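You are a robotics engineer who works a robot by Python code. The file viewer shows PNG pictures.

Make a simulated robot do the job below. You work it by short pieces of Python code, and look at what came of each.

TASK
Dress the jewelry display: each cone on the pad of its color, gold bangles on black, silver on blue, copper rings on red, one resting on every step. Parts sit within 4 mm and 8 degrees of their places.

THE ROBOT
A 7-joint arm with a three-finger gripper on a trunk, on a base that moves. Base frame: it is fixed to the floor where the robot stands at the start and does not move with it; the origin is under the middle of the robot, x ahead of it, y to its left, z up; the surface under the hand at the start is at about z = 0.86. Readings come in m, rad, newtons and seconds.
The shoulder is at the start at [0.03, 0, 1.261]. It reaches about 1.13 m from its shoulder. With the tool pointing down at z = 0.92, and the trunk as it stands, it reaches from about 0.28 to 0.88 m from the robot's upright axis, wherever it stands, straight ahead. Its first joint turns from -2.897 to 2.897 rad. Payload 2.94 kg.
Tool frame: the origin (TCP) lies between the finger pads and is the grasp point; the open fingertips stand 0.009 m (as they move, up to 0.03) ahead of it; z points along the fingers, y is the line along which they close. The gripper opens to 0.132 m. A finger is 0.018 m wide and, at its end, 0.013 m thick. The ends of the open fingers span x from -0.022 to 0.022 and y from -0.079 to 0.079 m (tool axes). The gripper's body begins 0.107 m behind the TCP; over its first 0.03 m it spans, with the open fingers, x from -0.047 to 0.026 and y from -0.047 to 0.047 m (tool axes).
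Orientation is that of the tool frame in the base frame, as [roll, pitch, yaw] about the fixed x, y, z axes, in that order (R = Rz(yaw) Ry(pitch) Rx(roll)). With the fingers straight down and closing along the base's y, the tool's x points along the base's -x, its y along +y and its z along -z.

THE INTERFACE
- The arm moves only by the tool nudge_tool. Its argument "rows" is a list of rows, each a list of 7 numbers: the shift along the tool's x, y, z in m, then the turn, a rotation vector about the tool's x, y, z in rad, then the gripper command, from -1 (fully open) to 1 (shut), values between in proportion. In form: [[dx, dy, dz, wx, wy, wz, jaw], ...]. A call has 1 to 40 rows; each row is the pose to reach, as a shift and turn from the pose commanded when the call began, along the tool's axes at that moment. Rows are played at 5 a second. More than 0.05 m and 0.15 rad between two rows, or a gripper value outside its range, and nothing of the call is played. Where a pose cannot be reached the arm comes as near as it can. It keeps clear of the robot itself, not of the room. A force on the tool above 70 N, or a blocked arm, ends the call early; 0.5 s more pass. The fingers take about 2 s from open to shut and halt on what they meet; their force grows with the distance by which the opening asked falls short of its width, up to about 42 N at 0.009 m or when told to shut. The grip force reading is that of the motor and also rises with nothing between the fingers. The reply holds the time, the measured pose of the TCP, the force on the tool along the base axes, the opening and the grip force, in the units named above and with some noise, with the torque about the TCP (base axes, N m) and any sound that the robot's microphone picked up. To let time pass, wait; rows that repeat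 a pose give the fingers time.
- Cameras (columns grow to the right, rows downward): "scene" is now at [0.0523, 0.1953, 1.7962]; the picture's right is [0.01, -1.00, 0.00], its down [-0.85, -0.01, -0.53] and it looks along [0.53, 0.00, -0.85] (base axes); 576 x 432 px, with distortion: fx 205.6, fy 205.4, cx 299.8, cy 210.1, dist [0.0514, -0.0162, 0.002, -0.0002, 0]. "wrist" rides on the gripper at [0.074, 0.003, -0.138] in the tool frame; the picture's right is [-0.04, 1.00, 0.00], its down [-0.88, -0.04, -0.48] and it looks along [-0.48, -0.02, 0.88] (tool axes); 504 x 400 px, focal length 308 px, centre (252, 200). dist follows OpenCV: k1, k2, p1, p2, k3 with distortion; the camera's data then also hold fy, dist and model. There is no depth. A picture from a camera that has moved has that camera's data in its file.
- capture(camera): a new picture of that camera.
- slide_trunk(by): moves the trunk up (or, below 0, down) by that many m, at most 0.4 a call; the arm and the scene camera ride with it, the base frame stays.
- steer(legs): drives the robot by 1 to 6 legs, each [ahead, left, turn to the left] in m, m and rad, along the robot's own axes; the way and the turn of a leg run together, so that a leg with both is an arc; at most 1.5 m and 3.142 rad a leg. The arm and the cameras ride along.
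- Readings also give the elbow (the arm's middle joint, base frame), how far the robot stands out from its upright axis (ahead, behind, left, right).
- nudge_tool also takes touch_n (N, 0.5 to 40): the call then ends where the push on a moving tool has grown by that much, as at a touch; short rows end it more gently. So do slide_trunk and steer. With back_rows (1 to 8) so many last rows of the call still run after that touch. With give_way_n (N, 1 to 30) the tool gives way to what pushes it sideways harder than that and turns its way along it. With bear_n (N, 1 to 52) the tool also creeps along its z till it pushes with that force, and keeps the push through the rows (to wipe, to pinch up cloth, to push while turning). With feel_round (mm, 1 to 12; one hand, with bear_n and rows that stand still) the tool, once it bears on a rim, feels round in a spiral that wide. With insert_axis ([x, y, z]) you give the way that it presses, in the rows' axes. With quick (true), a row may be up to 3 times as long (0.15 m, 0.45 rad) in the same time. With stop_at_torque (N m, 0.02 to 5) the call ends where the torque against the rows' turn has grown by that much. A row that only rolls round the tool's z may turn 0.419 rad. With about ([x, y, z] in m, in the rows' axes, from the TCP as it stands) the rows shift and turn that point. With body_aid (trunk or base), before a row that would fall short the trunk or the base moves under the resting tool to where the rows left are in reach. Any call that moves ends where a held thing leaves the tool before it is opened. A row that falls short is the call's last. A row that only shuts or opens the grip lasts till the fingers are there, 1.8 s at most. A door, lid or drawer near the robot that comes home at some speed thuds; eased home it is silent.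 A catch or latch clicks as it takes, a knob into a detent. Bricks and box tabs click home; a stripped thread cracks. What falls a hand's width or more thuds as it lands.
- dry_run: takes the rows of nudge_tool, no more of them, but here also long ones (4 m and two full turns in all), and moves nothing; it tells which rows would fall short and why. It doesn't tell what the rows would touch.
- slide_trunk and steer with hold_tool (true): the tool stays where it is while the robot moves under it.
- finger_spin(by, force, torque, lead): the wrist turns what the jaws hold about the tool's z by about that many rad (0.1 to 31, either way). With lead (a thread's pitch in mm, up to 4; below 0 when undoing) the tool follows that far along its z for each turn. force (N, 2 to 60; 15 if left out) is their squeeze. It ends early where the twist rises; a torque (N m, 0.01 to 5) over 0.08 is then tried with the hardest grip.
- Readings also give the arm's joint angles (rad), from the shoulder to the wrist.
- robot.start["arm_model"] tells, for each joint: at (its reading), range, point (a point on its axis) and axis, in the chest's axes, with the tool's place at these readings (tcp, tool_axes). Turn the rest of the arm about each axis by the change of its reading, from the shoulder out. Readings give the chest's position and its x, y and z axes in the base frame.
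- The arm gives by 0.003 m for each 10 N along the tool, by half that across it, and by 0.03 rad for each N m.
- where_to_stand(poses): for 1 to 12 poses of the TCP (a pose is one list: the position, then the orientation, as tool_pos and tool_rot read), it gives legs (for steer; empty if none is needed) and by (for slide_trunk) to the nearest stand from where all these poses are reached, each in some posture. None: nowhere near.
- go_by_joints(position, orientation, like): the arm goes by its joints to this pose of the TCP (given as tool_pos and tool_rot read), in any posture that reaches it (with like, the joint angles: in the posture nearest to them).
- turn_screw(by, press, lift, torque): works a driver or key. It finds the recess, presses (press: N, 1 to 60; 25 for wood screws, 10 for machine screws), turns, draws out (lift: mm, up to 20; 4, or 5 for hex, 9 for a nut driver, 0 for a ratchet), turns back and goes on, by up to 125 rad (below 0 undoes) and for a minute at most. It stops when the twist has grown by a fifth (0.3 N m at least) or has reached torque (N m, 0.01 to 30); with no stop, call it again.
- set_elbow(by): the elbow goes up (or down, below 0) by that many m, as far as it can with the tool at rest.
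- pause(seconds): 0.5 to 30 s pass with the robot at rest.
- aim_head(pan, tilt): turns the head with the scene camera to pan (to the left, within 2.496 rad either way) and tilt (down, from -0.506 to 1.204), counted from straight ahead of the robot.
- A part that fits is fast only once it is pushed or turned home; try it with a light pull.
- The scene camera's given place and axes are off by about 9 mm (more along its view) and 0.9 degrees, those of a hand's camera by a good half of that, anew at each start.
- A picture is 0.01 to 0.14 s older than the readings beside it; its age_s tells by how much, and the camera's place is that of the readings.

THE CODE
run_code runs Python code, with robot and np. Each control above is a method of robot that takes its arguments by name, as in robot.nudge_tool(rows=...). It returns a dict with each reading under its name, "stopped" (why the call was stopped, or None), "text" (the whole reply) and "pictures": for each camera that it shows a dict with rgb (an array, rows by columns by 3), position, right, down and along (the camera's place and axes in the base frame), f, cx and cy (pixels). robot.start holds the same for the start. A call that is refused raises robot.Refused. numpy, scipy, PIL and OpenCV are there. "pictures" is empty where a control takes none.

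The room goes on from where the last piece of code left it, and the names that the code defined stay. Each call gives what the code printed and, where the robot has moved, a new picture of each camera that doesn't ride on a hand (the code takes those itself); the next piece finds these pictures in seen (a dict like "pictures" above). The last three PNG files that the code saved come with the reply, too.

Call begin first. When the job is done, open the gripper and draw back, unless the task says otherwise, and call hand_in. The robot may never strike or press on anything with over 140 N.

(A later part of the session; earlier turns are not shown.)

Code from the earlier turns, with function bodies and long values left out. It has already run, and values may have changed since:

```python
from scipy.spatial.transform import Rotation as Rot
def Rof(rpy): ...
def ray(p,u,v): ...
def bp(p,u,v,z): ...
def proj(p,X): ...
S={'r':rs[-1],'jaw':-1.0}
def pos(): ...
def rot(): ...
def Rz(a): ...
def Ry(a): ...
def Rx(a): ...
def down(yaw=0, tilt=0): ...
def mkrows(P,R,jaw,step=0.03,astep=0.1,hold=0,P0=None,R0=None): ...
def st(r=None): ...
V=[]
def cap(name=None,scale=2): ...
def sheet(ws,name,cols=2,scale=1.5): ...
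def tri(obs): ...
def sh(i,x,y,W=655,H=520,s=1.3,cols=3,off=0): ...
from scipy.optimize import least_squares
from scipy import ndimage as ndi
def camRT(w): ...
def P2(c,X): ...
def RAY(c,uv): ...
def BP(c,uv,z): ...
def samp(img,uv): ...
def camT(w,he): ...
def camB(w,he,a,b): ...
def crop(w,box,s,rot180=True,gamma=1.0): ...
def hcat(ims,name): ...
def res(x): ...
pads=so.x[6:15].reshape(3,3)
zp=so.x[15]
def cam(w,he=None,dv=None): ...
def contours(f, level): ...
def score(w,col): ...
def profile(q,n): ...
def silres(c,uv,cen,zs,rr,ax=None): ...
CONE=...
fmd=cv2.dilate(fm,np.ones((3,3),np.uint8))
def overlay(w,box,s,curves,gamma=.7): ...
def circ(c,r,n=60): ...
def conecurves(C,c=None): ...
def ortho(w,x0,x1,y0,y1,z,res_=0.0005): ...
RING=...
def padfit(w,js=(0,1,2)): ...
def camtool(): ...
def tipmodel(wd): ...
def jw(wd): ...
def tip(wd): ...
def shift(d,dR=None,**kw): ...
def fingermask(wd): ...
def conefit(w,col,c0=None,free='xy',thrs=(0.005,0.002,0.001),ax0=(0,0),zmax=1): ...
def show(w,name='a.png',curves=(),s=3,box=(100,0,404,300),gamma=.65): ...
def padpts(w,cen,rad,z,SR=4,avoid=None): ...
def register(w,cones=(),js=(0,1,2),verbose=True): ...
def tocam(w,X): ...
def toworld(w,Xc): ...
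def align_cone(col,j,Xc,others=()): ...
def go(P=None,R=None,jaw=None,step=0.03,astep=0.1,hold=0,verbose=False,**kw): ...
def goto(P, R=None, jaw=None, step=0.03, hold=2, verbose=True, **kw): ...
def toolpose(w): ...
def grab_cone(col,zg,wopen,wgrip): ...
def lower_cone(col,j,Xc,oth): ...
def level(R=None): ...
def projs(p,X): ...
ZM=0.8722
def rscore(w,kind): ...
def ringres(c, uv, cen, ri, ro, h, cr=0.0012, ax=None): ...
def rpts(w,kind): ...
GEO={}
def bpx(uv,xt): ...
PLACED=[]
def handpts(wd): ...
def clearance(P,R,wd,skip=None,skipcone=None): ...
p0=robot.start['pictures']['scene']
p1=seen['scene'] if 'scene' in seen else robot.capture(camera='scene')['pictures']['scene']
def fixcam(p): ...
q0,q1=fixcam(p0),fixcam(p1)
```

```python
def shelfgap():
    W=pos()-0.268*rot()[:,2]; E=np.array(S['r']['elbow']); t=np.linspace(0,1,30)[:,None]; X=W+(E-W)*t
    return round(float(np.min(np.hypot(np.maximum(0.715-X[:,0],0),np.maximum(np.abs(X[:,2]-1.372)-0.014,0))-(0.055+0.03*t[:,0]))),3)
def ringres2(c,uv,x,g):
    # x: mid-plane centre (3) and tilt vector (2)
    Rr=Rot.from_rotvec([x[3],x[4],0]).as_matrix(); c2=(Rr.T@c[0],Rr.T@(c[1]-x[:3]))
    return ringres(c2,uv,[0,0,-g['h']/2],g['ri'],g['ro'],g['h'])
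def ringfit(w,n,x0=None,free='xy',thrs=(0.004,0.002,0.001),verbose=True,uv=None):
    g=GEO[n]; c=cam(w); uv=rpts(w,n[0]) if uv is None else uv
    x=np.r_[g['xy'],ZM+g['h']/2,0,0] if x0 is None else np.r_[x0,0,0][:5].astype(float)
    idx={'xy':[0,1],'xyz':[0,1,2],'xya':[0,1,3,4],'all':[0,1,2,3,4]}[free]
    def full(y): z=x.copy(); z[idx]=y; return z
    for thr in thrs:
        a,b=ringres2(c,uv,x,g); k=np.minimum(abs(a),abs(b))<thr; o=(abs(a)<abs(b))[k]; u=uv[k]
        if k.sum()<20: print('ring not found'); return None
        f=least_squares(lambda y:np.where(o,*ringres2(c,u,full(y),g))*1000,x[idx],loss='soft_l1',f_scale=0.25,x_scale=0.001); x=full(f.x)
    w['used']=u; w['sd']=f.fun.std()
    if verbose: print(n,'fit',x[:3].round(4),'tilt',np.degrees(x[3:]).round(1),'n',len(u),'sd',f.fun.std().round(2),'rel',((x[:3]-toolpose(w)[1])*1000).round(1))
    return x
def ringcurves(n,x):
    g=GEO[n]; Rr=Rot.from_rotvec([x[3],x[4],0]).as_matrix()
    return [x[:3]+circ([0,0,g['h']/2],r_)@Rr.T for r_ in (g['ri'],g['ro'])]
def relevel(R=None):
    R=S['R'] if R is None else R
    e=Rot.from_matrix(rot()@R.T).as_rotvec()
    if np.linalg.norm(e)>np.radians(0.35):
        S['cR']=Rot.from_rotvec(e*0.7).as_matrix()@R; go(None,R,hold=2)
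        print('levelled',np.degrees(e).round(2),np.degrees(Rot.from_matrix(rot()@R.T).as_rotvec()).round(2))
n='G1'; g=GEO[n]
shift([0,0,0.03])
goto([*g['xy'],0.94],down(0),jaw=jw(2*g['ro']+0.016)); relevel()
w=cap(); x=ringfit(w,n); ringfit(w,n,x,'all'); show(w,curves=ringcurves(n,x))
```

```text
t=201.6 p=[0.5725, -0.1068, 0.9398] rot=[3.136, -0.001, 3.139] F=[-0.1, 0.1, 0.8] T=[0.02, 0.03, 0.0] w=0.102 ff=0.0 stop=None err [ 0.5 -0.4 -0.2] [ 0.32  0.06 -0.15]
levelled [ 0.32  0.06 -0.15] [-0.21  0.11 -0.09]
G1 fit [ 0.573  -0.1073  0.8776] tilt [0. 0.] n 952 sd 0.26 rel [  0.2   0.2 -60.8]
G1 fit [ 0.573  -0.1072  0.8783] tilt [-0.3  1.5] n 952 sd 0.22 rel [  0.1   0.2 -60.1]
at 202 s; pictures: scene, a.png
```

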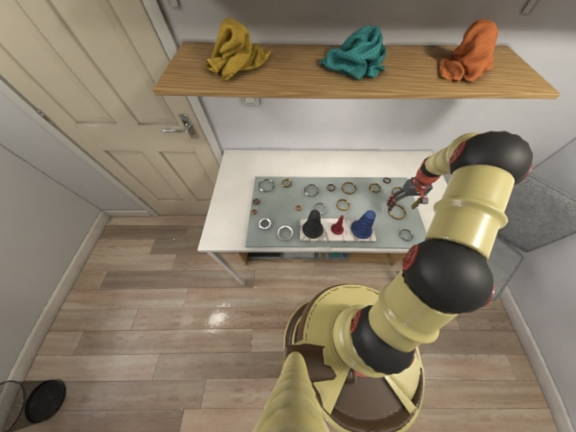

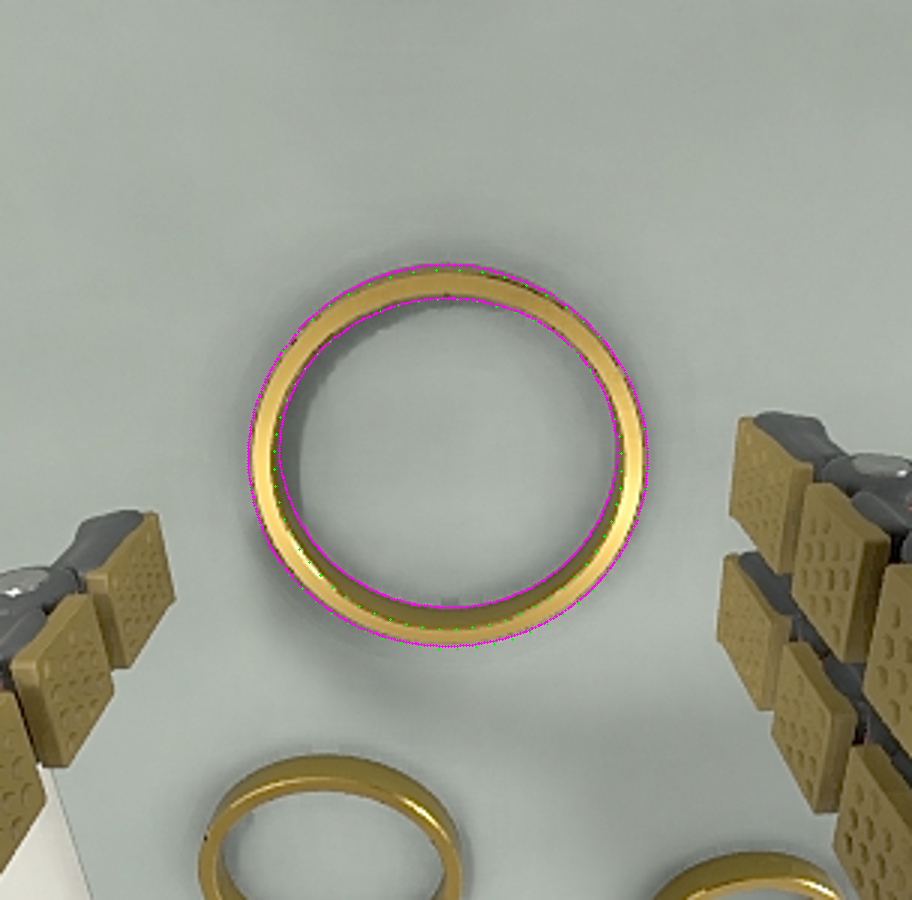

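```python
def rpts(w,kind):
    key='p2'+kind
    if key not in w:
        if 'fm' not in w: w['fm']=fingermask(w['gw']) if w['gw']<0.125 else fmd
        I=w['rgb'].astype(float); s=I[...,0]-I[...,2] if kind=='G' else I[...,0]-0.5*(I[...,1]+I[...,2])
        mx=ndi.maximum_filter(s,3); mn=ndi.minimum_filter(s,3)
        mx=ndi.uniform_filter(ndi.maximum_filter(s,3),1); mx=ndi.maximum_filter(s,5); mn=ndi.minimum_filter(s,5)
        lev=np.maximum(mn+0.5*np.minimum(mx-mn,55),12)
        lev=np.minimum(lev,26)
        uv=contours(s-lev,0); iv,iu=uv[:,1].round().astype(int),uv[:,0].round().astype(int)
        uv=uv[(w['fm'][iv,iu]==0)&(mn[iv,iu]<12)]; w[key]=uv[RAY(cam(w),uv)[:,2]<-0.3]
    return w[key]
def ringres(c,uv,cen,ri,ro,h,ci=0.0007,co=0.001):
    # inner and outer faces are domed: inset at the rim is ci / co
    s=np.linspace(-1,1,13); zs=h*(s+1)/2
    d=RAY(c,uv); t=(cen[2]+zs[None,:]-c[1][2])/d[:,2:3]
    X=c[1][0]+t*d[:,0:1]-cen[0]; Y=c[1][1]+t*d[:,1:2]-cen[1]; rho=np.hypot(X,Y); i=np.arange(len(uv)); out=[]
    for f,k in ((rho-(ro-co*s**4),np.argmin),(rho-(ri+ci*s**4),np.argmax)):
        k=k(f,1); e=np.stack([X[i,k],Y[i,k]],1)/rho[i,k][:,None]; sl=(e*d[:,:2]).sum(1)/d[:,2]
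        out.append(f[i,k]/np.sqrt(1+sl**2))
    return out
def shapefit(name,maxd=0.3,nv=8):
    g=GEO[name]; x0,y0=g['xy']; ro=g['ro']; x=np.array([g['ri'],g['ro'],g['h'],0.0007,0.001]); views=[]
    for w in V:
        c=cam(w); d=np.linalg.norm(c[1]-[x0,y0,ZM])
        if d>maxd: continue
        uv=rpts(w,name[0]); X=BP(c,uv,ZM+0.004); uv=uv[np.hypot(X[:,0]-x0,X[:,1]-y0)<ro+0.012]
        if len(uv)>0.4*2*2*np.pi*ro*308/d: views.append([c,uv,np.array([x0,y0])])
    views=views[-nv:]
    if not views: return
    for thr in (0.003,0.0015,0.001):
        sel=[]
        for c,uv,xy in views:
            a,b=ringres(c,uv,[*xy,ZM],*x); o=(abs(a)<abs(b)); k=np.minimum(abs(a),abs(b))<thr; sel.append((uv[k],o[k]))
        def rr(p):
            out=[]
            for i,((c,_,_),(uv,o)) in enumerate(zip(views,sel)):
                a,b=ringres(c,uv,[*p[5+2*i:7+2*i],ZM],*p[:5]); out.append(np.where(o,a,b))
            return np.concatenate(out)*1000
        f=least_squares(rr,np.r_[x,np.concatenate([v[2] for v in views])],loss='soft_l1',f_scale=0.2,x_scale=0.001)
        x=f.x[:5]
        for i,v in enumerate(views): v[2]=f.x[5+2*i:7+2*i]
    print(name,len(views),np.median([v[2] for v in views],0).round(4),(x*1000).round(2),f.fun.std().round(2))
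for n in ('G1','G3','G4','G5'): shapefit(n,0.36)
for n in ('C1','C3','C4','C5'): shapefit(n,0.4)
```

```text
G1 8 [ 0.5725 -0.1065] [37.67 42.93 10.44  0.36  0.48] 0.28
G3 2 [ 0.6901 -0.1455] [31.09 36.37 11.08  1.27  0.45] 0.21
G4 8 [0.6124 0.1624] [28.61 34.08 10.56  0.47  0.35] 0.23
G5 4 [ 0.7241 -0.0252] [25.69 30.79 10.2   0.59  0.36] 0.23
C1 2 [0.7236 0.2143] [18.56 22.59  8.21  0.48  0.59] 0.26
C3 4 [0.6283 0.6126] [13.33 17.69  7.22  2.17  2.34] 0.14
C4 8 [0.5908 0.3915] [10.84 15.18  9.79  1.13  1.6 ] 0.25
C5 4 [0.5665 0.6174] [ 8.38 12.72  4.8   2.65  0.61] 0.12
at 202 s; pictures: none, as the robot has not moved
```

```python
ringres.__defaults__=(0.00045,0.00045)
for k in range(6):
    for s in 'GS': GEO[f'{s}{k+1}'].update(ri=0.0377-0.003*k,ro=0.0429-0.003*k,h=0.0103)
for k in range(5): GEO[f'C{k+1}'].update(ri=0.01845-0.0025*k,ro=0.0226-0.0025*k,h=0.0082)
def grab_ring(n,gap=0.002,short=0.009):
    g=GEO[n]; wd=2*g['ro']
    w=cap(); x=ringfit(w,n); T=toolpose(w)[1]
    if x is None or w['sd']>0.45: print('poor fit'); show(w); return None
    zg=ZM+gap+tip(wd)
    r=shift([x[0]-T[0],x[1]-T[1],zg+0.0005-T[2]],step=0.006,touch_n=3,hold=2)
    if r['stopped']: print(st()); return None
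    w=cap(); x=ringfit(w,n,x,'xyz'); T=toolpose(w)[1]; x2=ringfit(w,n,[x[0],x[1],ZM+g['h']/2],verbose=False); e=x2[:3]-T
    dz=zg-T[2]; print('dz by reading',round(dz*1000,1),'by picture',round((x[2]-T[2]-g['h']/2+gap+tip(wd))*1000,1))
    if np.linalg.norm(e[:2])>0.0006 or abs(dz)>0.001: shift([e[0],e[1],0.6*dz],hold=2)
    go(jaw=jw(wd+0.004),hold=1); go(jaw=jw(wd-short),hold=4); print(st(),S['r'].get('mean force'))
    w0=cap(); xa=ringfit(w0,n,[x2[0],x2[1],ZM+g['h']/2])
    r=shift([0,0,0.015],step=0.005,hold=3); print(st(),r.get('mean force'),'shelf gap',shelfgap())
    w=cap(); c0=toworld(w,tocam(w0,xa[:3]))
    x=ringfit(w,n,c0,'all'); x3=ringfit(w,n,c0,'xy')
    H.update(n=n,Xc=tocam(w,x3[:3]),w=w,rel=toolpose(w)[0].T@(x3[:3]-toolpose(w)[1]))
    print('in hand (tool)',(H['rel']*1000).round(1),'slip z',round((x[2]-c0[2])*1000,1))
    return w,x
H={}
w,x=grab_ring('G1'); show(w,curves=ringcurves('G1',x))
```

```text
G1 fit [ 0.5732 -0.1074  0.8774] tilt [0. 0.] n 875 sd 0.34 rel [  0.3   0.1 -61. ]
G1 fit [ 0.5729 -0.1067  0.8774] tilt [0. 0.] n 1061 sd 0.3 rel [ -0.    0.3 -23.9]
dz by reading -1.8 by picture -1.7
t=207.9 p=[0.572, -0.1058, 0.9007] rot=[-3.139, -0.004, 3.14] F=[-1.0, 0.8, 3.1] T=[-0.01, 0.02, -0.04] w=0.0843 ff=32.0 stop=None [-0.23, 0.32, 1.3]
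G1 fit [ 0.5719 -0.1055  0.8774] tilt [0. 0.] n 936 sd 0.29 rel [ -0.    0.6 -23.4]
t=209.4 p=[0.573, -0.1058, 0.9151] rot=[-3.14, -0.006, 3.139] F=[0.0, 0.3, -0.3] T=[-0.01, -0.01, 0.01] w=0.0843 ff=31.8 stop=None [0.03, 0.13, -0.33] shelf gap 0.162
G1 fit [ 0.573  -0.1053  0.8922] tilt [0.3 1.1] n 949 sd 0.25 rel [ -0.1   0.6 -23.1]
G1 fit [ 0.573  -0.1053  0.892 ] tilt [0. 0.] n 948 sd 0.27 rel [ -0.1   0.6 -23.4]
in hand (tool) [-0.   0.6 23.4] slip z 0.3
at 209 s; pictures: scene, a.png
```

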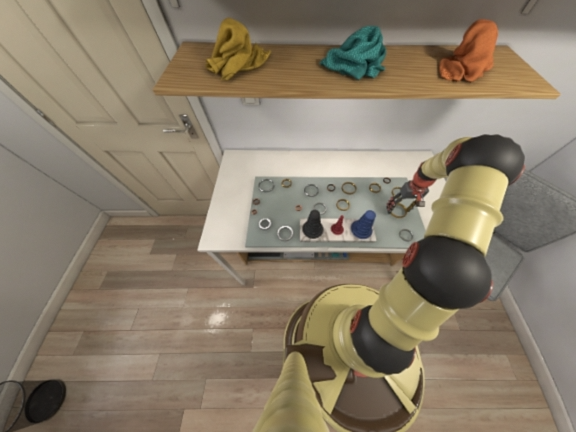

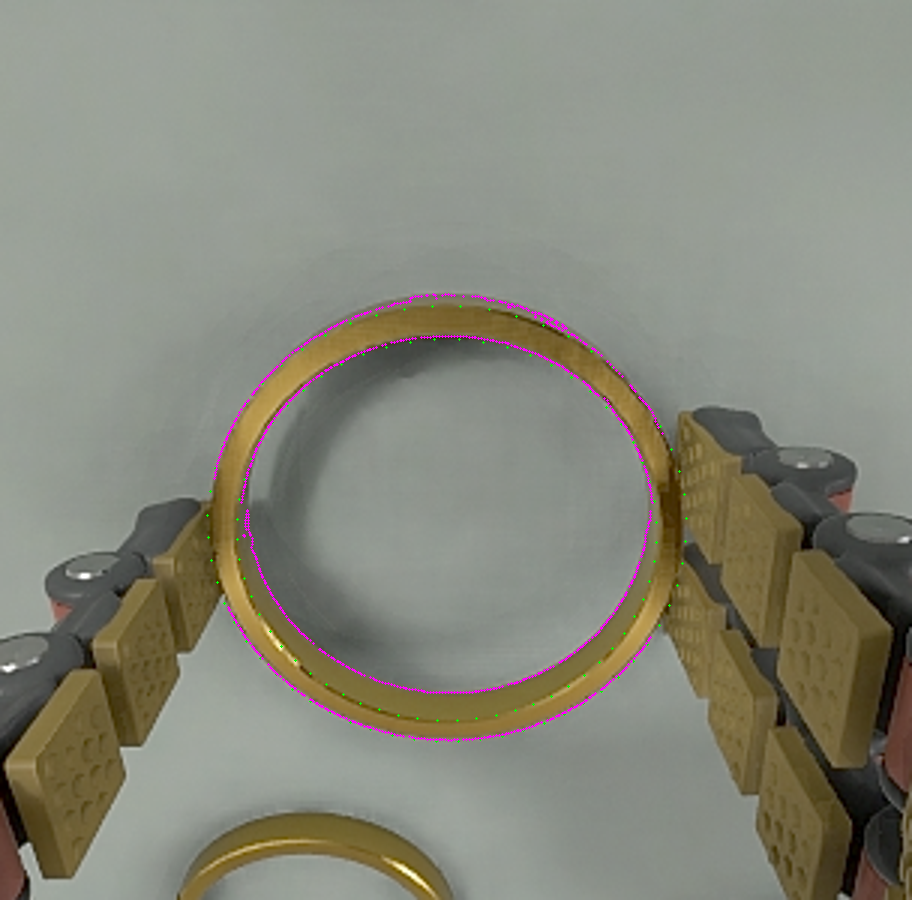

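```python
SEAT={}
def ringhit(c,uv,x,g,m=0.001):
    a,b=ringres2(c,uv,x,g); return (a<m)&(b>-m)
def conepts(w,col):
    key='cp'+col
    if key not in w:
        if 'fm' not in w: w['fm']=fingermask(w['gw'])
        uv=contours(*score(w,col)); uv=uv[w['fm'][uv[:,1].astype(int),uv[:,0].astype(int)]==0]; w[key]=uv[RAY(cam(w),uv)[:,2]<-0.3]
    return w[key]
def register2(w,held=True,verbose=True,usecones=('black','blue','red'),freexy=()):
    w['dv']=np.zeros(6); prof={k:profile(C['q'],C['n']) for k,C in CONE.items()}; dxy={k:np.zeros(3) for k in CONE}
    for SR_,thr in ((5,0.002),(3,0.0008)):
        c=cam(w); rings=[(x,GEO[n]) for n,x in SEAT.items()]
        if held and H.get('n'): rings.append((np.r_[toworld(w,H['Xc']),0,0],GEO[H['n']]))
        def hitr(uv,m):
            a=np.zeros(len(uv),bool)
            for x,g in rings: a|=ringhit(c,uv,x,g,m)
            return a
        def avoid(uv):
            a=hitr(uv,0.0008)
            for k,C in CONE.items(): a|=silres(c,uv,C['c'],*prof[k])<0.0003
            return a
        ob=[]
        for j in range(3):
            uv=padpts(w,pads[j,:2],pads[j,2],zp,SR_,None)
            if len(uv)==0: continue
            a=hitr(uv,0.002)
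            for k,C in CONE.items(): a|=silres(c,uv,C['c'],*prof[k])<0.002
            if (~a).sum()>5: ob.append((j,uv[~a]))
        oc=[]
        for k in usecones:
            C=CONE[k]; uv=conepts(w,k)
            if len(uv)==0: continue
            uv=uv[abs(silres(c,uv,C['c']+dxy[k],*prof[k]))<thr]
            if len(uv)==0: continue
            X=BP(c,uv,zp); j={'blue':0,'red':1,'black':2}[k]
            uv=uv[(np.hypot(X[:,0]-pads[j,0],X[:,1]-pads[j,1])>pads[j,2]+0.004)&~hitr(uv,0.0015)]
            if len(uv)>15: oc.append((k,uv[::2]))
        def rv(d):
            c=cam(w,None,d[:6]); out=[d[:3]/0.001,d[3:6]/0.001,d[6:]/0.003]
            for j,uv in ob:
                X=BP(c,uv,zp); out.append((np.hypot(X[:,0]-pads[j,0],X[:,1]-pads[j,1])-pads[j,2])/0.0004)
            for k,uv in oc:
                cc=CONE[k]['c'].copy()
                if k in freexy: i=freexy.index(k); cc[:2]+=d[6+2*i:8+2*i]
                out.append(silres(c,uv,cc,*prof[k])/0.0005)
            return np.concatenate(out)
        f=least_squares(rv,np.r_[w['dv'],np.zeros(2*len(freexy))],x_scale=0.001,loss='soft_l1'); w['dv']=f.x[:6]
        for i,k in enumerate(freexy): dxy[k][:2]=f.x[6+2*i:8+2*i]
    w['used']=np.concatenate([o[1] for o in ob+oc]) if ob+oc else np.zeros((0,2))
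    if verbose: print('reg',[(j,len(u)) for j,u in ob+oc],(f.x*1000).round(1),(f.fun[6:].std()*0.4).round(2))
    return dxy
for C in CONE.values(): C['c'][2]=0.8968
def carry(col,z=1.10):
    c=CONE[col]['c']; P=pos()
    if P[0]>0.63: goto([0.62,P[1],0.945],hold=0,verbose=False,step=0.02)
    P=pos(); goto([min(P[0],0.60),P[1],z],hold=0,verbose=False,step=0.025)
    goto([c[0],c[1],z],down(0) if YAW[0] is None else down(YAW[0]),hold=3,step=0.025)
YAW=[None]
carry('black')
w=cap(); register2(w,freexy=('black','blue','red'))
for ww in V[::-1]:
    if abs(ww['tp'][1]-0.2087)<0.003 and abs(ww['tp'][2]-1.10)<0.003 and ww['gw']<0.05: register2(ww,False,freexy=('black','blue','red')); break
show(w,box=(0,0,504,300),curves=ringcurves('G1',np.r_[toworld(w,H['Xc']),0,0]))
print(toworld(w,H['Xc'])-CONE['black']['c'])
```

```text
t=217.4 p=[0.4639, 0.3204, 1.0993] rot=[-3.139, -0.004, -3.14] F=[-0.2, -0.3, 0.1] T=[0.03, -0.01, -0.03] w=0.0843 ff=25.6 stop=None err [ 0.8 -3.3 -0.7] [-0.15  0.23  0.09]
reg [(0, 67), (1, 93), (2, 65), ('black', 72), ('blue', 24), ('red', 70)] [ 0.7  0.4 -0.4 -0.6 -0.4 -1.9  0.8  0.6 -0.1 -0.9  0.2 -0.9] 0.13
reg [(0, 82), (1, 98), (2, 61), ('black', 125), ('blue', 126), ('red', 26)] [-0.4  0.3  0.1  0.1 -0.5 -0.1  0.7  0.8  0.4 -0.7  0.2 -0.7] 0.12
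[ 0.0014935  -0.00252214  0.17860879]
at 217 s; pictures: scene, a.png
```

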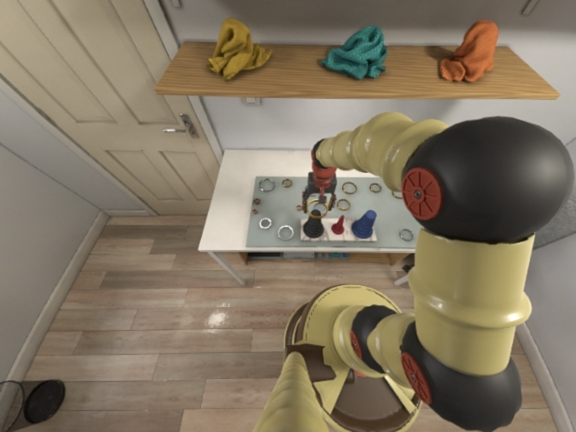

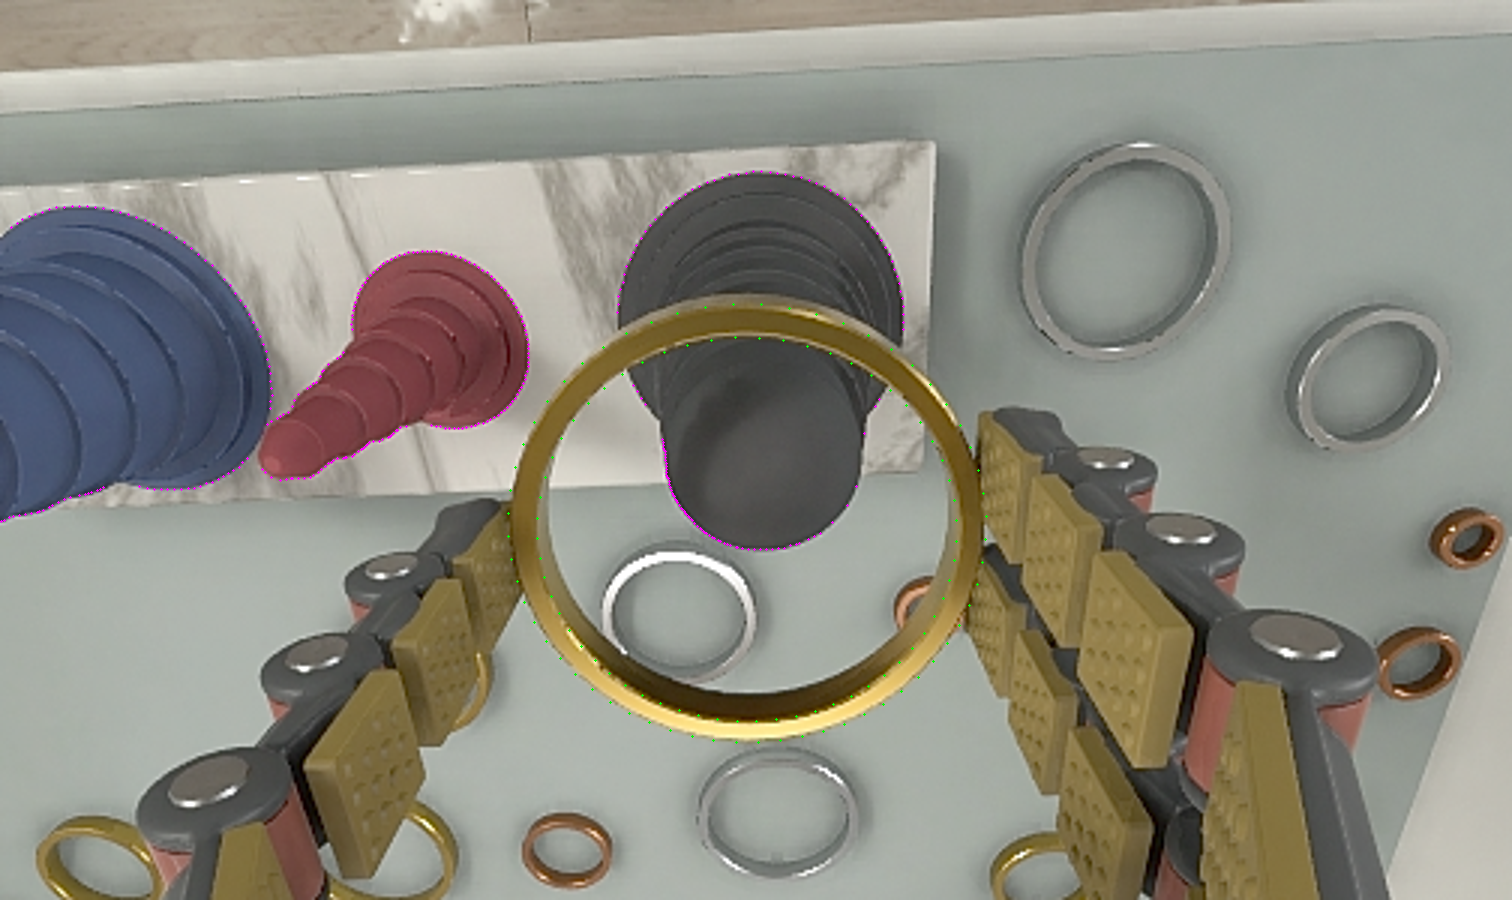

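```python
CONE['black']['c'][:2]+=[0.00075,0.0007]; CONE['blue']['c'][:2]+=[0.0003,-0.00075]; CONE['red']['c'][:2]+=[0.0002,-0.0008]
COL={'G':'black','S':'blue','C':'red'}
def seatz(n):
    C=CONE[COL[n[0]]]; return C['c'][2]+0.0054+0.0221*(int(n[1])-1)
def measure(verbose=True):
    n=H['n']; col=COL[n[0]]; w=cap(); register2(w,verbose=verbose); X=toworld(w,H['Xc']); e=CONE[col]['c'][:2]-X[:2]; zb=X[2]-GEO[n]['h']/2
    print('  ring off axis mm',(-e*1000).round(2),'bottom above seat mm',round((zb-seatz(n))*1000,1),'F',S['r'].get('mean force',S['r']['ft_force']))
    return w,e,zb
def thread():
    n=H['n']; col=COL[n[0]]; C=CONE[col]; ztop=C['c'][2]+0.0054+0.0221*C['n']+0.011
    w,e,zb=measure()
    zpre=seatz(n)+0.0221+0.006
    z1=max(ztop+0.004,zpre)
    shift([e[0],e[1],z1-zb],step=0.01,hold=3); w,e,zb=measure(False)
    if int(n[1])==C['n']: zpre=z1
    elif np.linalg.norm(e)>0.002 and int(n[1])>=C['n']-1:
        shift([e[0],e[1],0],hold=3); w,e,zb=measure(False)
    if zb-zpre>0.003:
        shift([e[0]*0.7,e[1]*0.7,0],hold=0)
        r=shift([0,0,zpre-zb],step=0.005,touch_n=3,hold=3); w,e,zb=measure()
        if r['stopped']: return w,e,zb,False
    for i in range(3):
        if np.linalg.norm(e)<0.0005: break
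        shift([e[0]*0.8,e[1]*0.8,-0.0007],hold=3); w,e,zb=measure(False)
    return w,e,zb,True
def showheld(w,name='a.png'): return show(w,name,box=(0,0,504,400),s=2,curves=ringcurves(H['n'],np.r_[toworld(w,H['Xc']),0,0]))
w,e,zb,ok=thread(); showheld(w); print(st())
```

```text
reg [(0, 66), (1, 93), (2, 65), ('black', 71), ('blue', 23), ('red', 70)] [ 0.9  0.7 -0.5 -1.4  0.2 -1.7] 0.14
  ring off axis mm [ 0.83 -3.05] bottom above seat mm 167.9 F [0.0, 0.43, -0.46]
  ring off axis mm [-0.23  0.53] bottom above seat mm 147.9 F [-0.18, -0.01, -0.68]
reg [(1, 55), (2, 50), ('black', 98), ('red', 86)] [ 0.3  0.3 -0.2 -1.6  0.  -0.4] 0.14
  ring off axis mm [-0.94  0.03] bottom above seat mm 28.1 F [0.07, 0.18, -0.69]
  ring off axis mm [ 0.17 -1.  ] bottom above seat mm 27.4 F [-0.06, -0.12, -0.37]
  ring off axis mm [ 0.15 -0.09] bottom above seat mm 26.3 F [0.05, 0.04, -0.36]
t=226.6 p=[0.4638, 0.3232, 0.9573] rot=[-3.139, -0.004, 3.141] F=[-1.1, 0.0, -1.1] T=[-0.03, -0.05, -0.06] w=0.0843 ff=25.4 stop=None
at 227 s; pictures: scene, a.png
```

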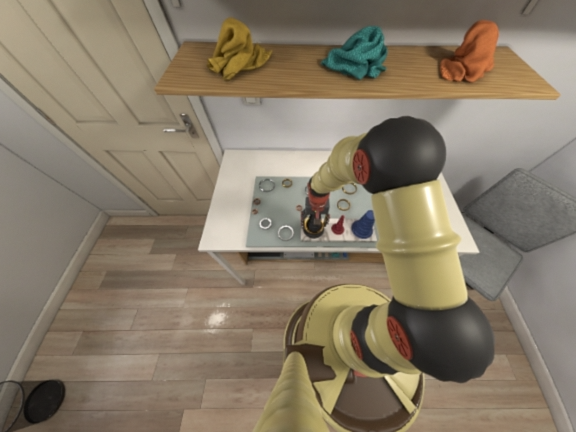

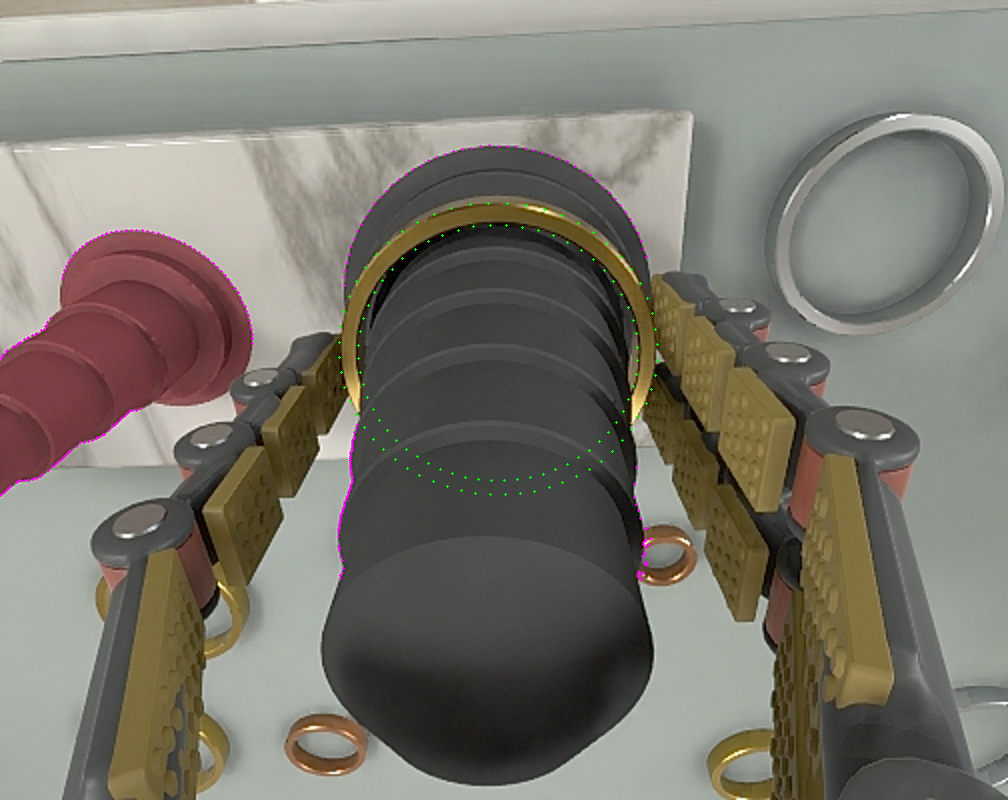

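```python
r=shift([0,0,-0.014],step=0.001,touch_n=2.5,hold=3); print(st())
w,e,zb=measure(); showheld(w)
```

```text
t=230.4 p=[0.4626, 0.3246, 0.9419] rot=[-3.139, -0.004, 3.141] F=[0.3, 0.9, -1.0] T=[0.0, -0.05, -0.01] w=0.0843 ff=25.6 stop=None
reg [(1, 51), (2, 51), ('black', 88), ('red', 62)] [ 0.6 -0.3  0.8 -1.5  0.7 -1.1] 0.12
  ring off axis mm [-0.86  0.27] bottom above seat mm 12.1 F [-0.18, -0.07, -0.64]
at 230 s; pictures: scene, a.png
```

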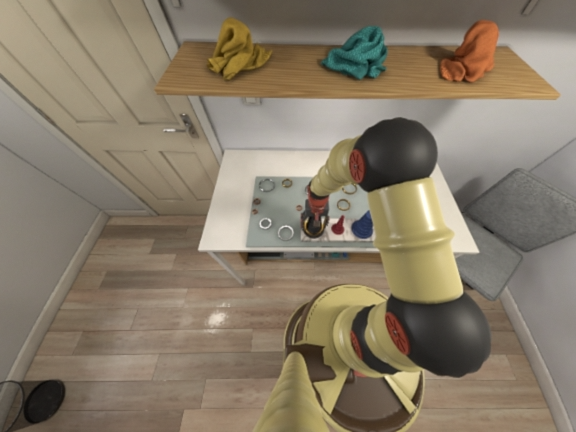

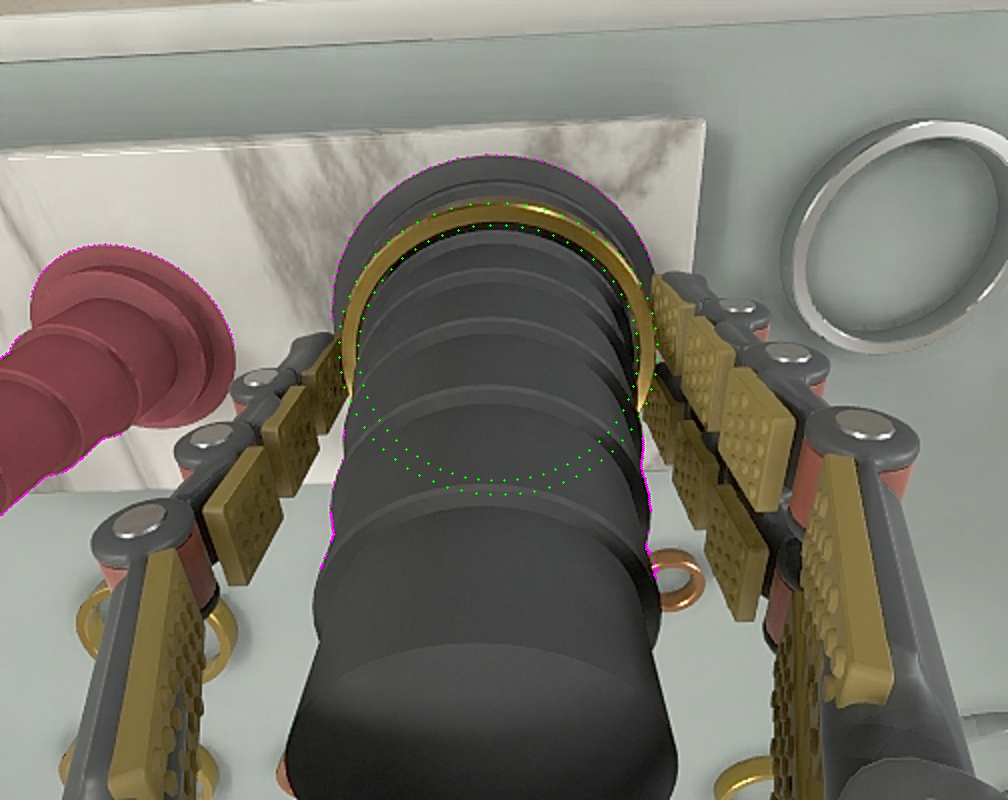

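```python
def release(extra=0.012):
    n=H['n']; g=GEO[n]; C=CONE[COL[n[0]]]
    go(jaw=jw(2*g['ro']+0.004),hold=2); go(jaw=jw(2*g['ro']+extra),hold=1); print(st())
    H['n']=None; SEAT[n]=np.r_[C['c'][:2],seatz(n)+g['h']/2,0,0]
    if n not in PLACED: PLACED.append(n)
    w=cap(); register2(w,verbose=False); w.pop('used',None)
    i1=show(w,None,box=(130,40,370,260),s=4,curves=ringcurves(n,SEAT[n]))
    r=shift([0,0,1.10-pos()[2]],step=0.012,hold=2,touch_n=4)
    w=cap(); register2(w,verbose=False,freexy=()); w.pop('used',None)
    i2=show(w,None,box=(170,40,340,200),s=5,curves=ringcurves(n,SEAT[n]))
    hcat([i1,i2],'b.png'); return w
w=release()
ringfit(w,'G1',SEAT['G1'],'all',thrs=(0.002,0.001)); print(SEAT['G1'])
```

```text
t=232.6 p=[0.463, 0.3251, 0.9426] rot=[-3.137, -0.006, 3.141] F=[0.4, -0.2, 0.7] T=[0.01, 0.0, -0.04] w=0.098 ff=0.0 stop=None
G1 fit [0.4631 0.3246 0.9135] tilt [-0.6 -2.7] n 357 sd 0.41 rel [-1.100e+00 -1.000e-01 -1.861e+02]
[0.46388615 0.32438598 0.90735    0.         0.        ]
at 240 s; pictures: scene, b.png
```

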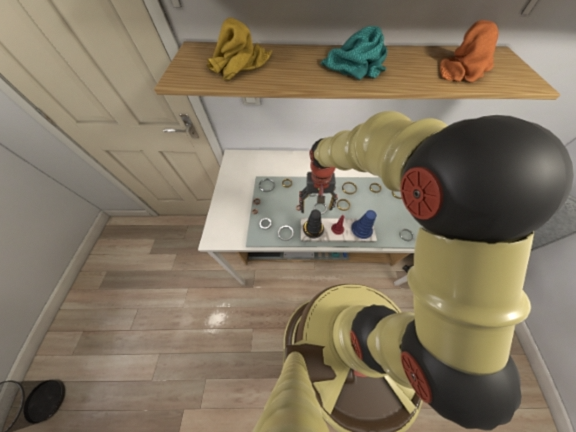

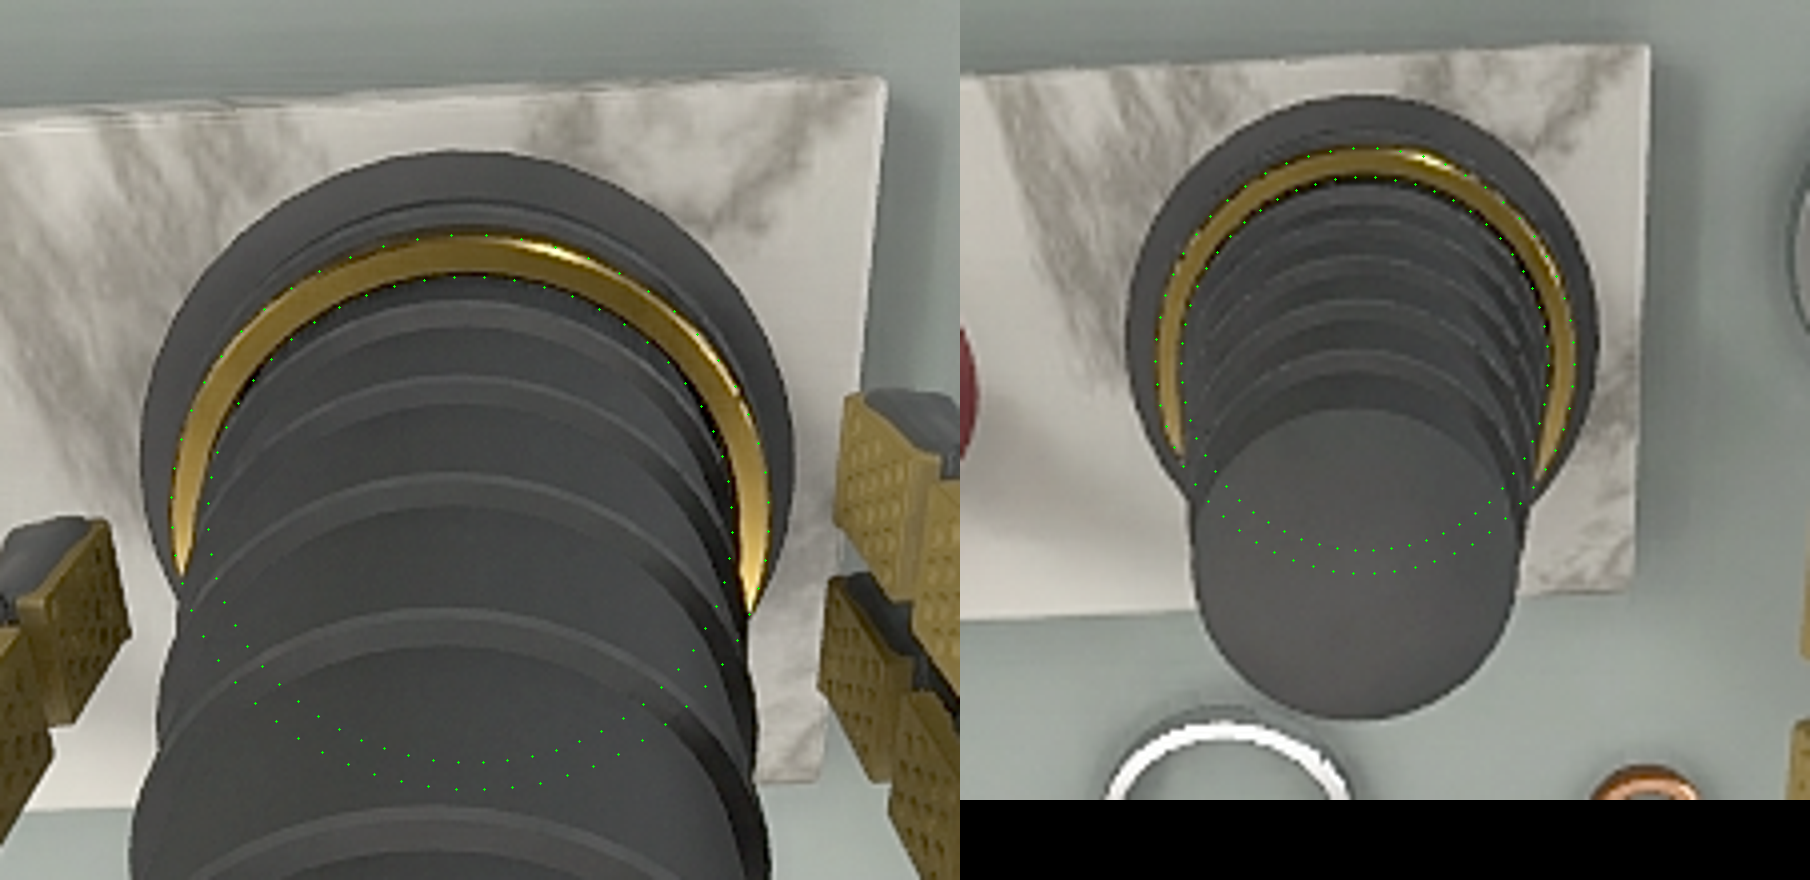

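```python
def approach(n,yaw=0,extra=0.015):
    g=GEO[n]; x,y=g['xy']; R=down(yaw); j=jw(2*g['ro']+extra)
    assert pos()[2]>1.085
    if x>0.63:
        goto([0.60,y,1.095],R,jaw=j,hold=0,verbose=False)
        goto([0.62,y,0.96],hold=0,verbose=False,step=0.025)
        goto([x,y,0.935],hold=2,step=0.02,verbose=False)
    else:
        goto([min(x,0.60),y,1.095],R,jaw=j,hold=0,verbose=False)
        goto([x,y,0.97],hold=0,step=0.02,verbose=False)
        goto([x,y,0.94],hold=2,step=0.01,touch_n=4,verbose=False)
    relevel(); print(st(),'shelf gap',shelfgap())
approach('G2')
res_=grab_ring('G2')
if res_: w,x=res_; show(w,curves=ringcurves('G2',x))
```

```text
t=246.1 p=[0.7194, 0.1184, 0.937] rot=[-3.137, -0.003, 3.14] F=[0.3, -0.3, 0.0] T=[-0.03, -0.03, -0.01] w=0.0945 ff=0.1 stop=None shelf gap 0.057
G2 fit [0.7209 0.1172 0.8774] tilt [0. 0.] n 814 sd 0.26 rel [  1.6  -0.9 -59.4]
G2 fit [0.72   0.1178 0.877 ] tilt [0. 0.] n 982 sd 0.26 rel [ -0.4   0.  -22. ]
dz by reading 1.5 by picture 1.1
t=252.3 p=[0.7205, 0.1169, 0.9011] rot=[-3.137, -0.005, 3.14] F=[-1.3, -0.2, -0.4] T=[0.01, -0.03, 0.01] w=0.0787 ff=28.9 stop=None [0.1, -0.14, -0.08]
G2 fit [0.721  0.1175 0.8774] tilt [0. 0.] n 845 sd 0.22 rel [  0.4   0.5 -23.5]
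t=253.8 p=[0.7215, 0.1159, 0.9145] rot=[-3.136, -0.006, -3.141] F=[-0.2, 0.1, -0.4] T=[-0.02, 0.01, -0.01] w=0.0787 ff=25.5 stop=None [-0.27, 0.14, -0.03] shelf gap 0.068
G2 fit [0.7213 0.1165 0.8928] tilt [0.1 1.2] n 873 sd 0.19 rel [ -0.2   0.5 -22. ]
G2 fit [0.7218 0.1164 0.8913] tilt [0. 0.] n 869 sd 0.23 rel [  0.3   0.4 -23.5]
in hand (tool) [-0.4  0.5 23.5] slip z 1.5
at 254 s; pictures: scene, a.png
```

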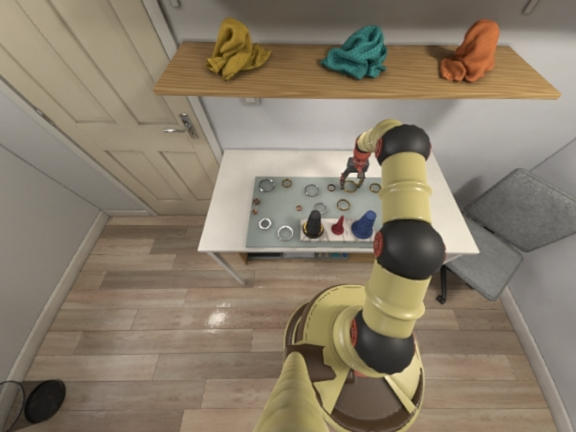

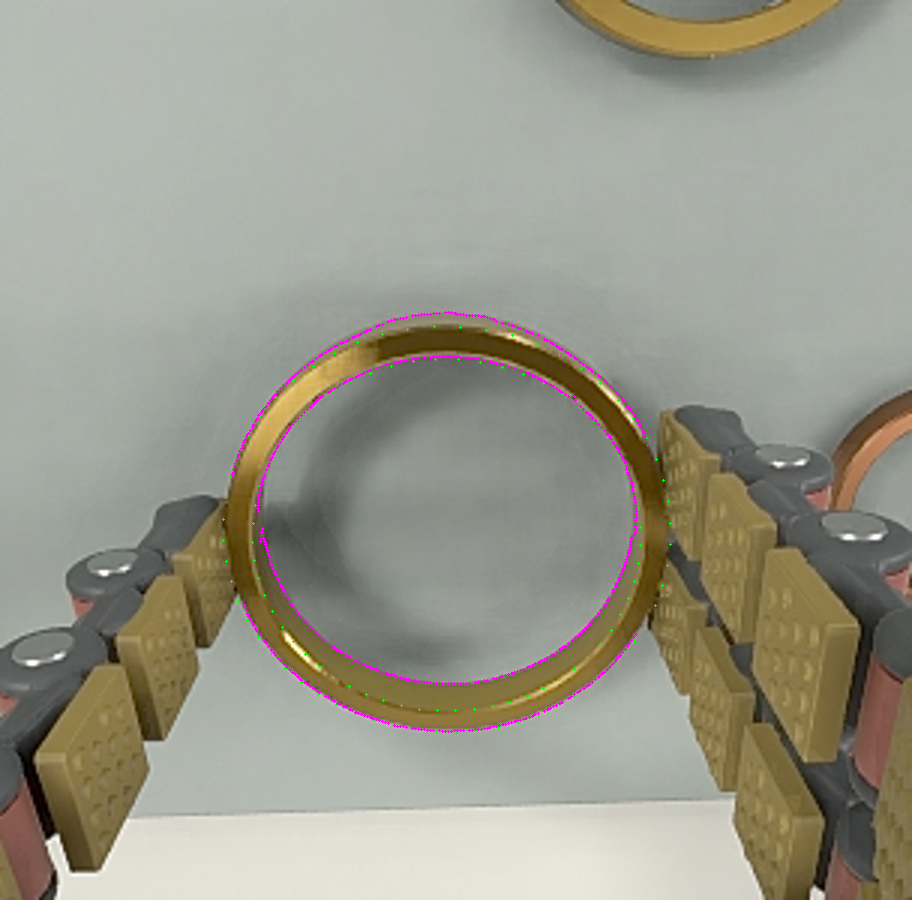

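```python
def refine_inhand(w,x):
    n=H['n']; c0=toworld(w,H['Xc']); c0[2]=0.5*(c0[2]+x[2]); x3=ringfit(w,n,c0,'xy',verbose=False)
    H['Xc']=tocam(w,x3[:3]); H['rel']=toolpose(w)[0].T@(x3[:3]-toolpose(w)[1]); print('in hand',(H['rel']*1000).round(1))
def sidecrop(w,n,s=5):
    u,v=P2(cam(w),SEAT[n][:3])[0]; box=(int(u)-75,int(v)-75,int(u)+75,int(v)+75); w.pop('used',None)
    return show(w,None,box=box,s=s,curves=ringcurves(n,SEAT[n]))
def carry(col,z=1.10,check=None):
    c=CONE[col]['c']; P=pos()
    if P[0]>0.63: goto([0.62,P[1],0.945],hold=0,verbose=False,step=0.02)
    P=pos(); goto([min(P[0],0.60),P[1],z],hold=0,verbose=False,step=0.025)
    if check:
        cc=CONE[COL[check[0]]]['c']; y=cc[1]+np.sign(P[1]-cc[1])*0.115
        goto([0.45,y,z],down(0),hold=3,step=0.025,verbose=False); w=cap(); register2(w,verbose=False); sidecrop(w,check).save('c.png')
    goto([c[0],c[1],z],down(0),hold=3,step=0.025,verbose=False); relevel(); print(st())
refine_inhand(w,x); carry('black',check='G1')
w,e,zb,ok=thread(); showheld(w); print(st(),ok)
```

```text
in hand [-0.1  0.6 22.7]
levelled [-0.43  0.4  -0.03] [ 0.03 -0.23 -0.09]
t=263.0 p=[0.4633, 0.3253, 1.0977] rot=[3.141, 0.004, 3.14] F=[0.8, 0.3, -0.9] T=[0.06, 0.0, -0.01] w=0.0787 ff=25.6 stop=None
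reg [(0, 62), (1, 93), (2, 67), ('black', 74), ('blue', 21), ('red', 73)] [ 0.3  0.1  0.7 -0.9  2.3  0.8] 0.16
  ring off axis mm [-0.52  1.38] bottom above seat mm 146.1 F [0.33, -0.01, -0.63]
  ring off axis mm [0.43 0.51] bottom above seat mm 125.1 F [-0.14, -0.22, -0.72]
reg [(0, 7), (1, 63), (2, 56), ('black', 96), ('red', 111)] [ 0.9 -1.3  0.4 -1.5  2.6 -0.1] 0.15
  ring off axis mm [ 0.48 -0.22] bottom above seat mm 28.5 F [0.12, -0.2, -0.2]
  ring off axis mm [ 0.68 -0.17] bottom above seat mm 28.4 F [0.01, 0.65, -0.45]
  ring off axis mm [-0.75  0.09] bottom above seat mm 27.4 F [-0.04, -0.04, -0.44]
  ring off axis mm [0.46 0.21] bottom above seat mm 26.3 F [-0.07, 0.22, -0.23]
t=272.3 p=[0.4635, 0.3243, 0.979] rot=[3.141, 0.004, 3.14] F=[0.8, 0.3, -0.5] T=[0.0, 0.01, -0.04] w=0.0787 ff=25.2 stop=None True
at 272 s; pictures: scene, c.png, a.png
```

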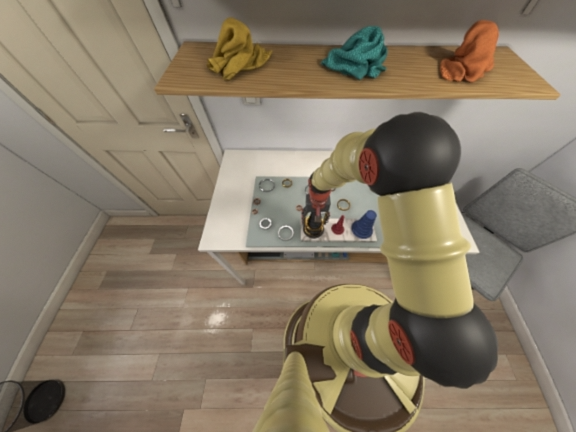

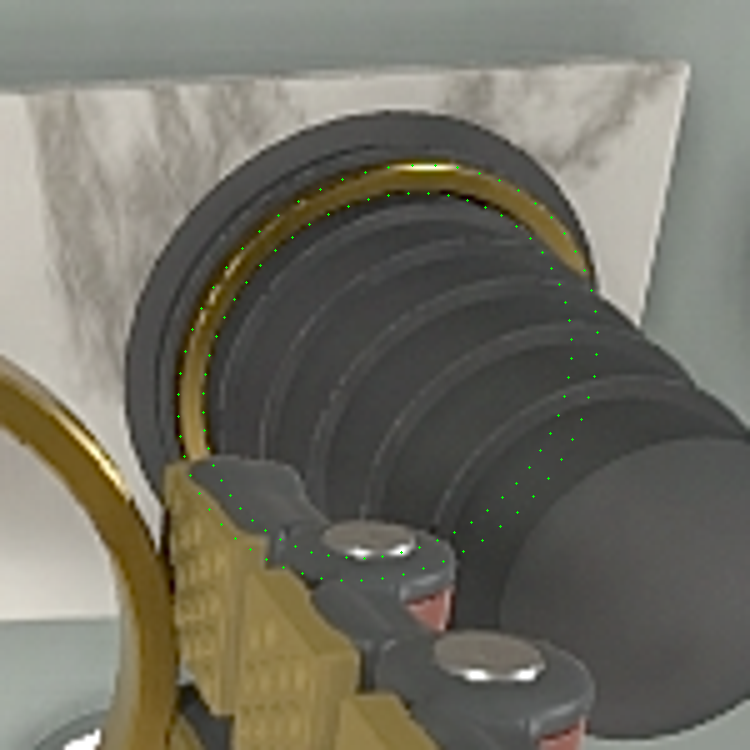

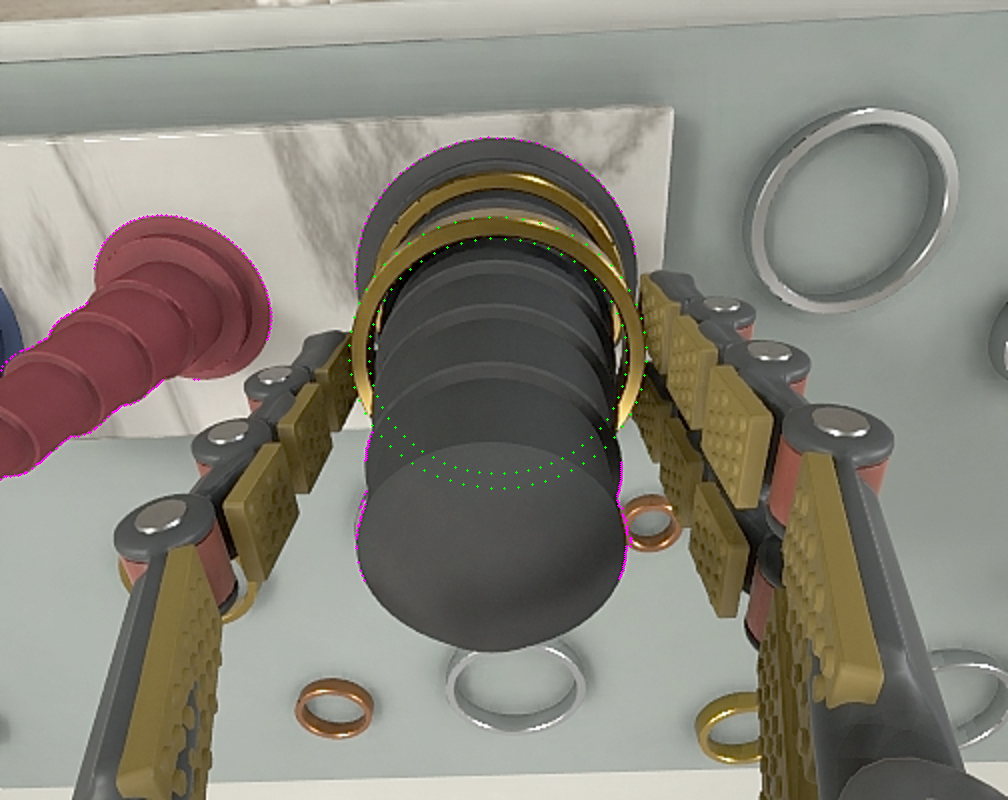

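```python
def lower(zb,above=0.0012):
    n=H['n']; C=CONE[COL[n[0]]]
    ztop=C['c'][2]+0.0054+0.0221*C['n']+0.012
    T=toolpose(V[-1])[1]
    d=max(seatz(n)+above-zb, ztop-0.107+0.003-T[2]); want=zb+d
    r=shift([0,0,d],step=0.0012,touch_n=2.5,hold=3); print(st())
    w,e,zb=measure(False); showheld(w)
    ok=zb<want+0.003
    return w,e,zb,ok
w,e,zb,ok=lower(zb); print(ok)
if ok: w=release()
```

```text
t=277.3 p=[0.4637, 0.3235, 0.9549] rot=[3.141, 0.004, 3.14] F=[0.9, 0.4, -0.4] T=[0.01, 0.01, 0.0] w=0.0787 ff=25.1 stop=None
  ring off axis mm [ 0.44 -0.2 ] bottom above seat mm 1.8 F [0.21, -0.04, -0.26]
True
t=279.9 p=[0.4647, 0.3239, 0.9543] rot=[-3.141, -0.003, 3.142] F=[-0.6, 0.1, 0.2] T=[-0.02, 0.02, 0.02] w=0.0917 ff=0.1 stop=None
at 287 s; pictures: scene, a.png, b.png
```

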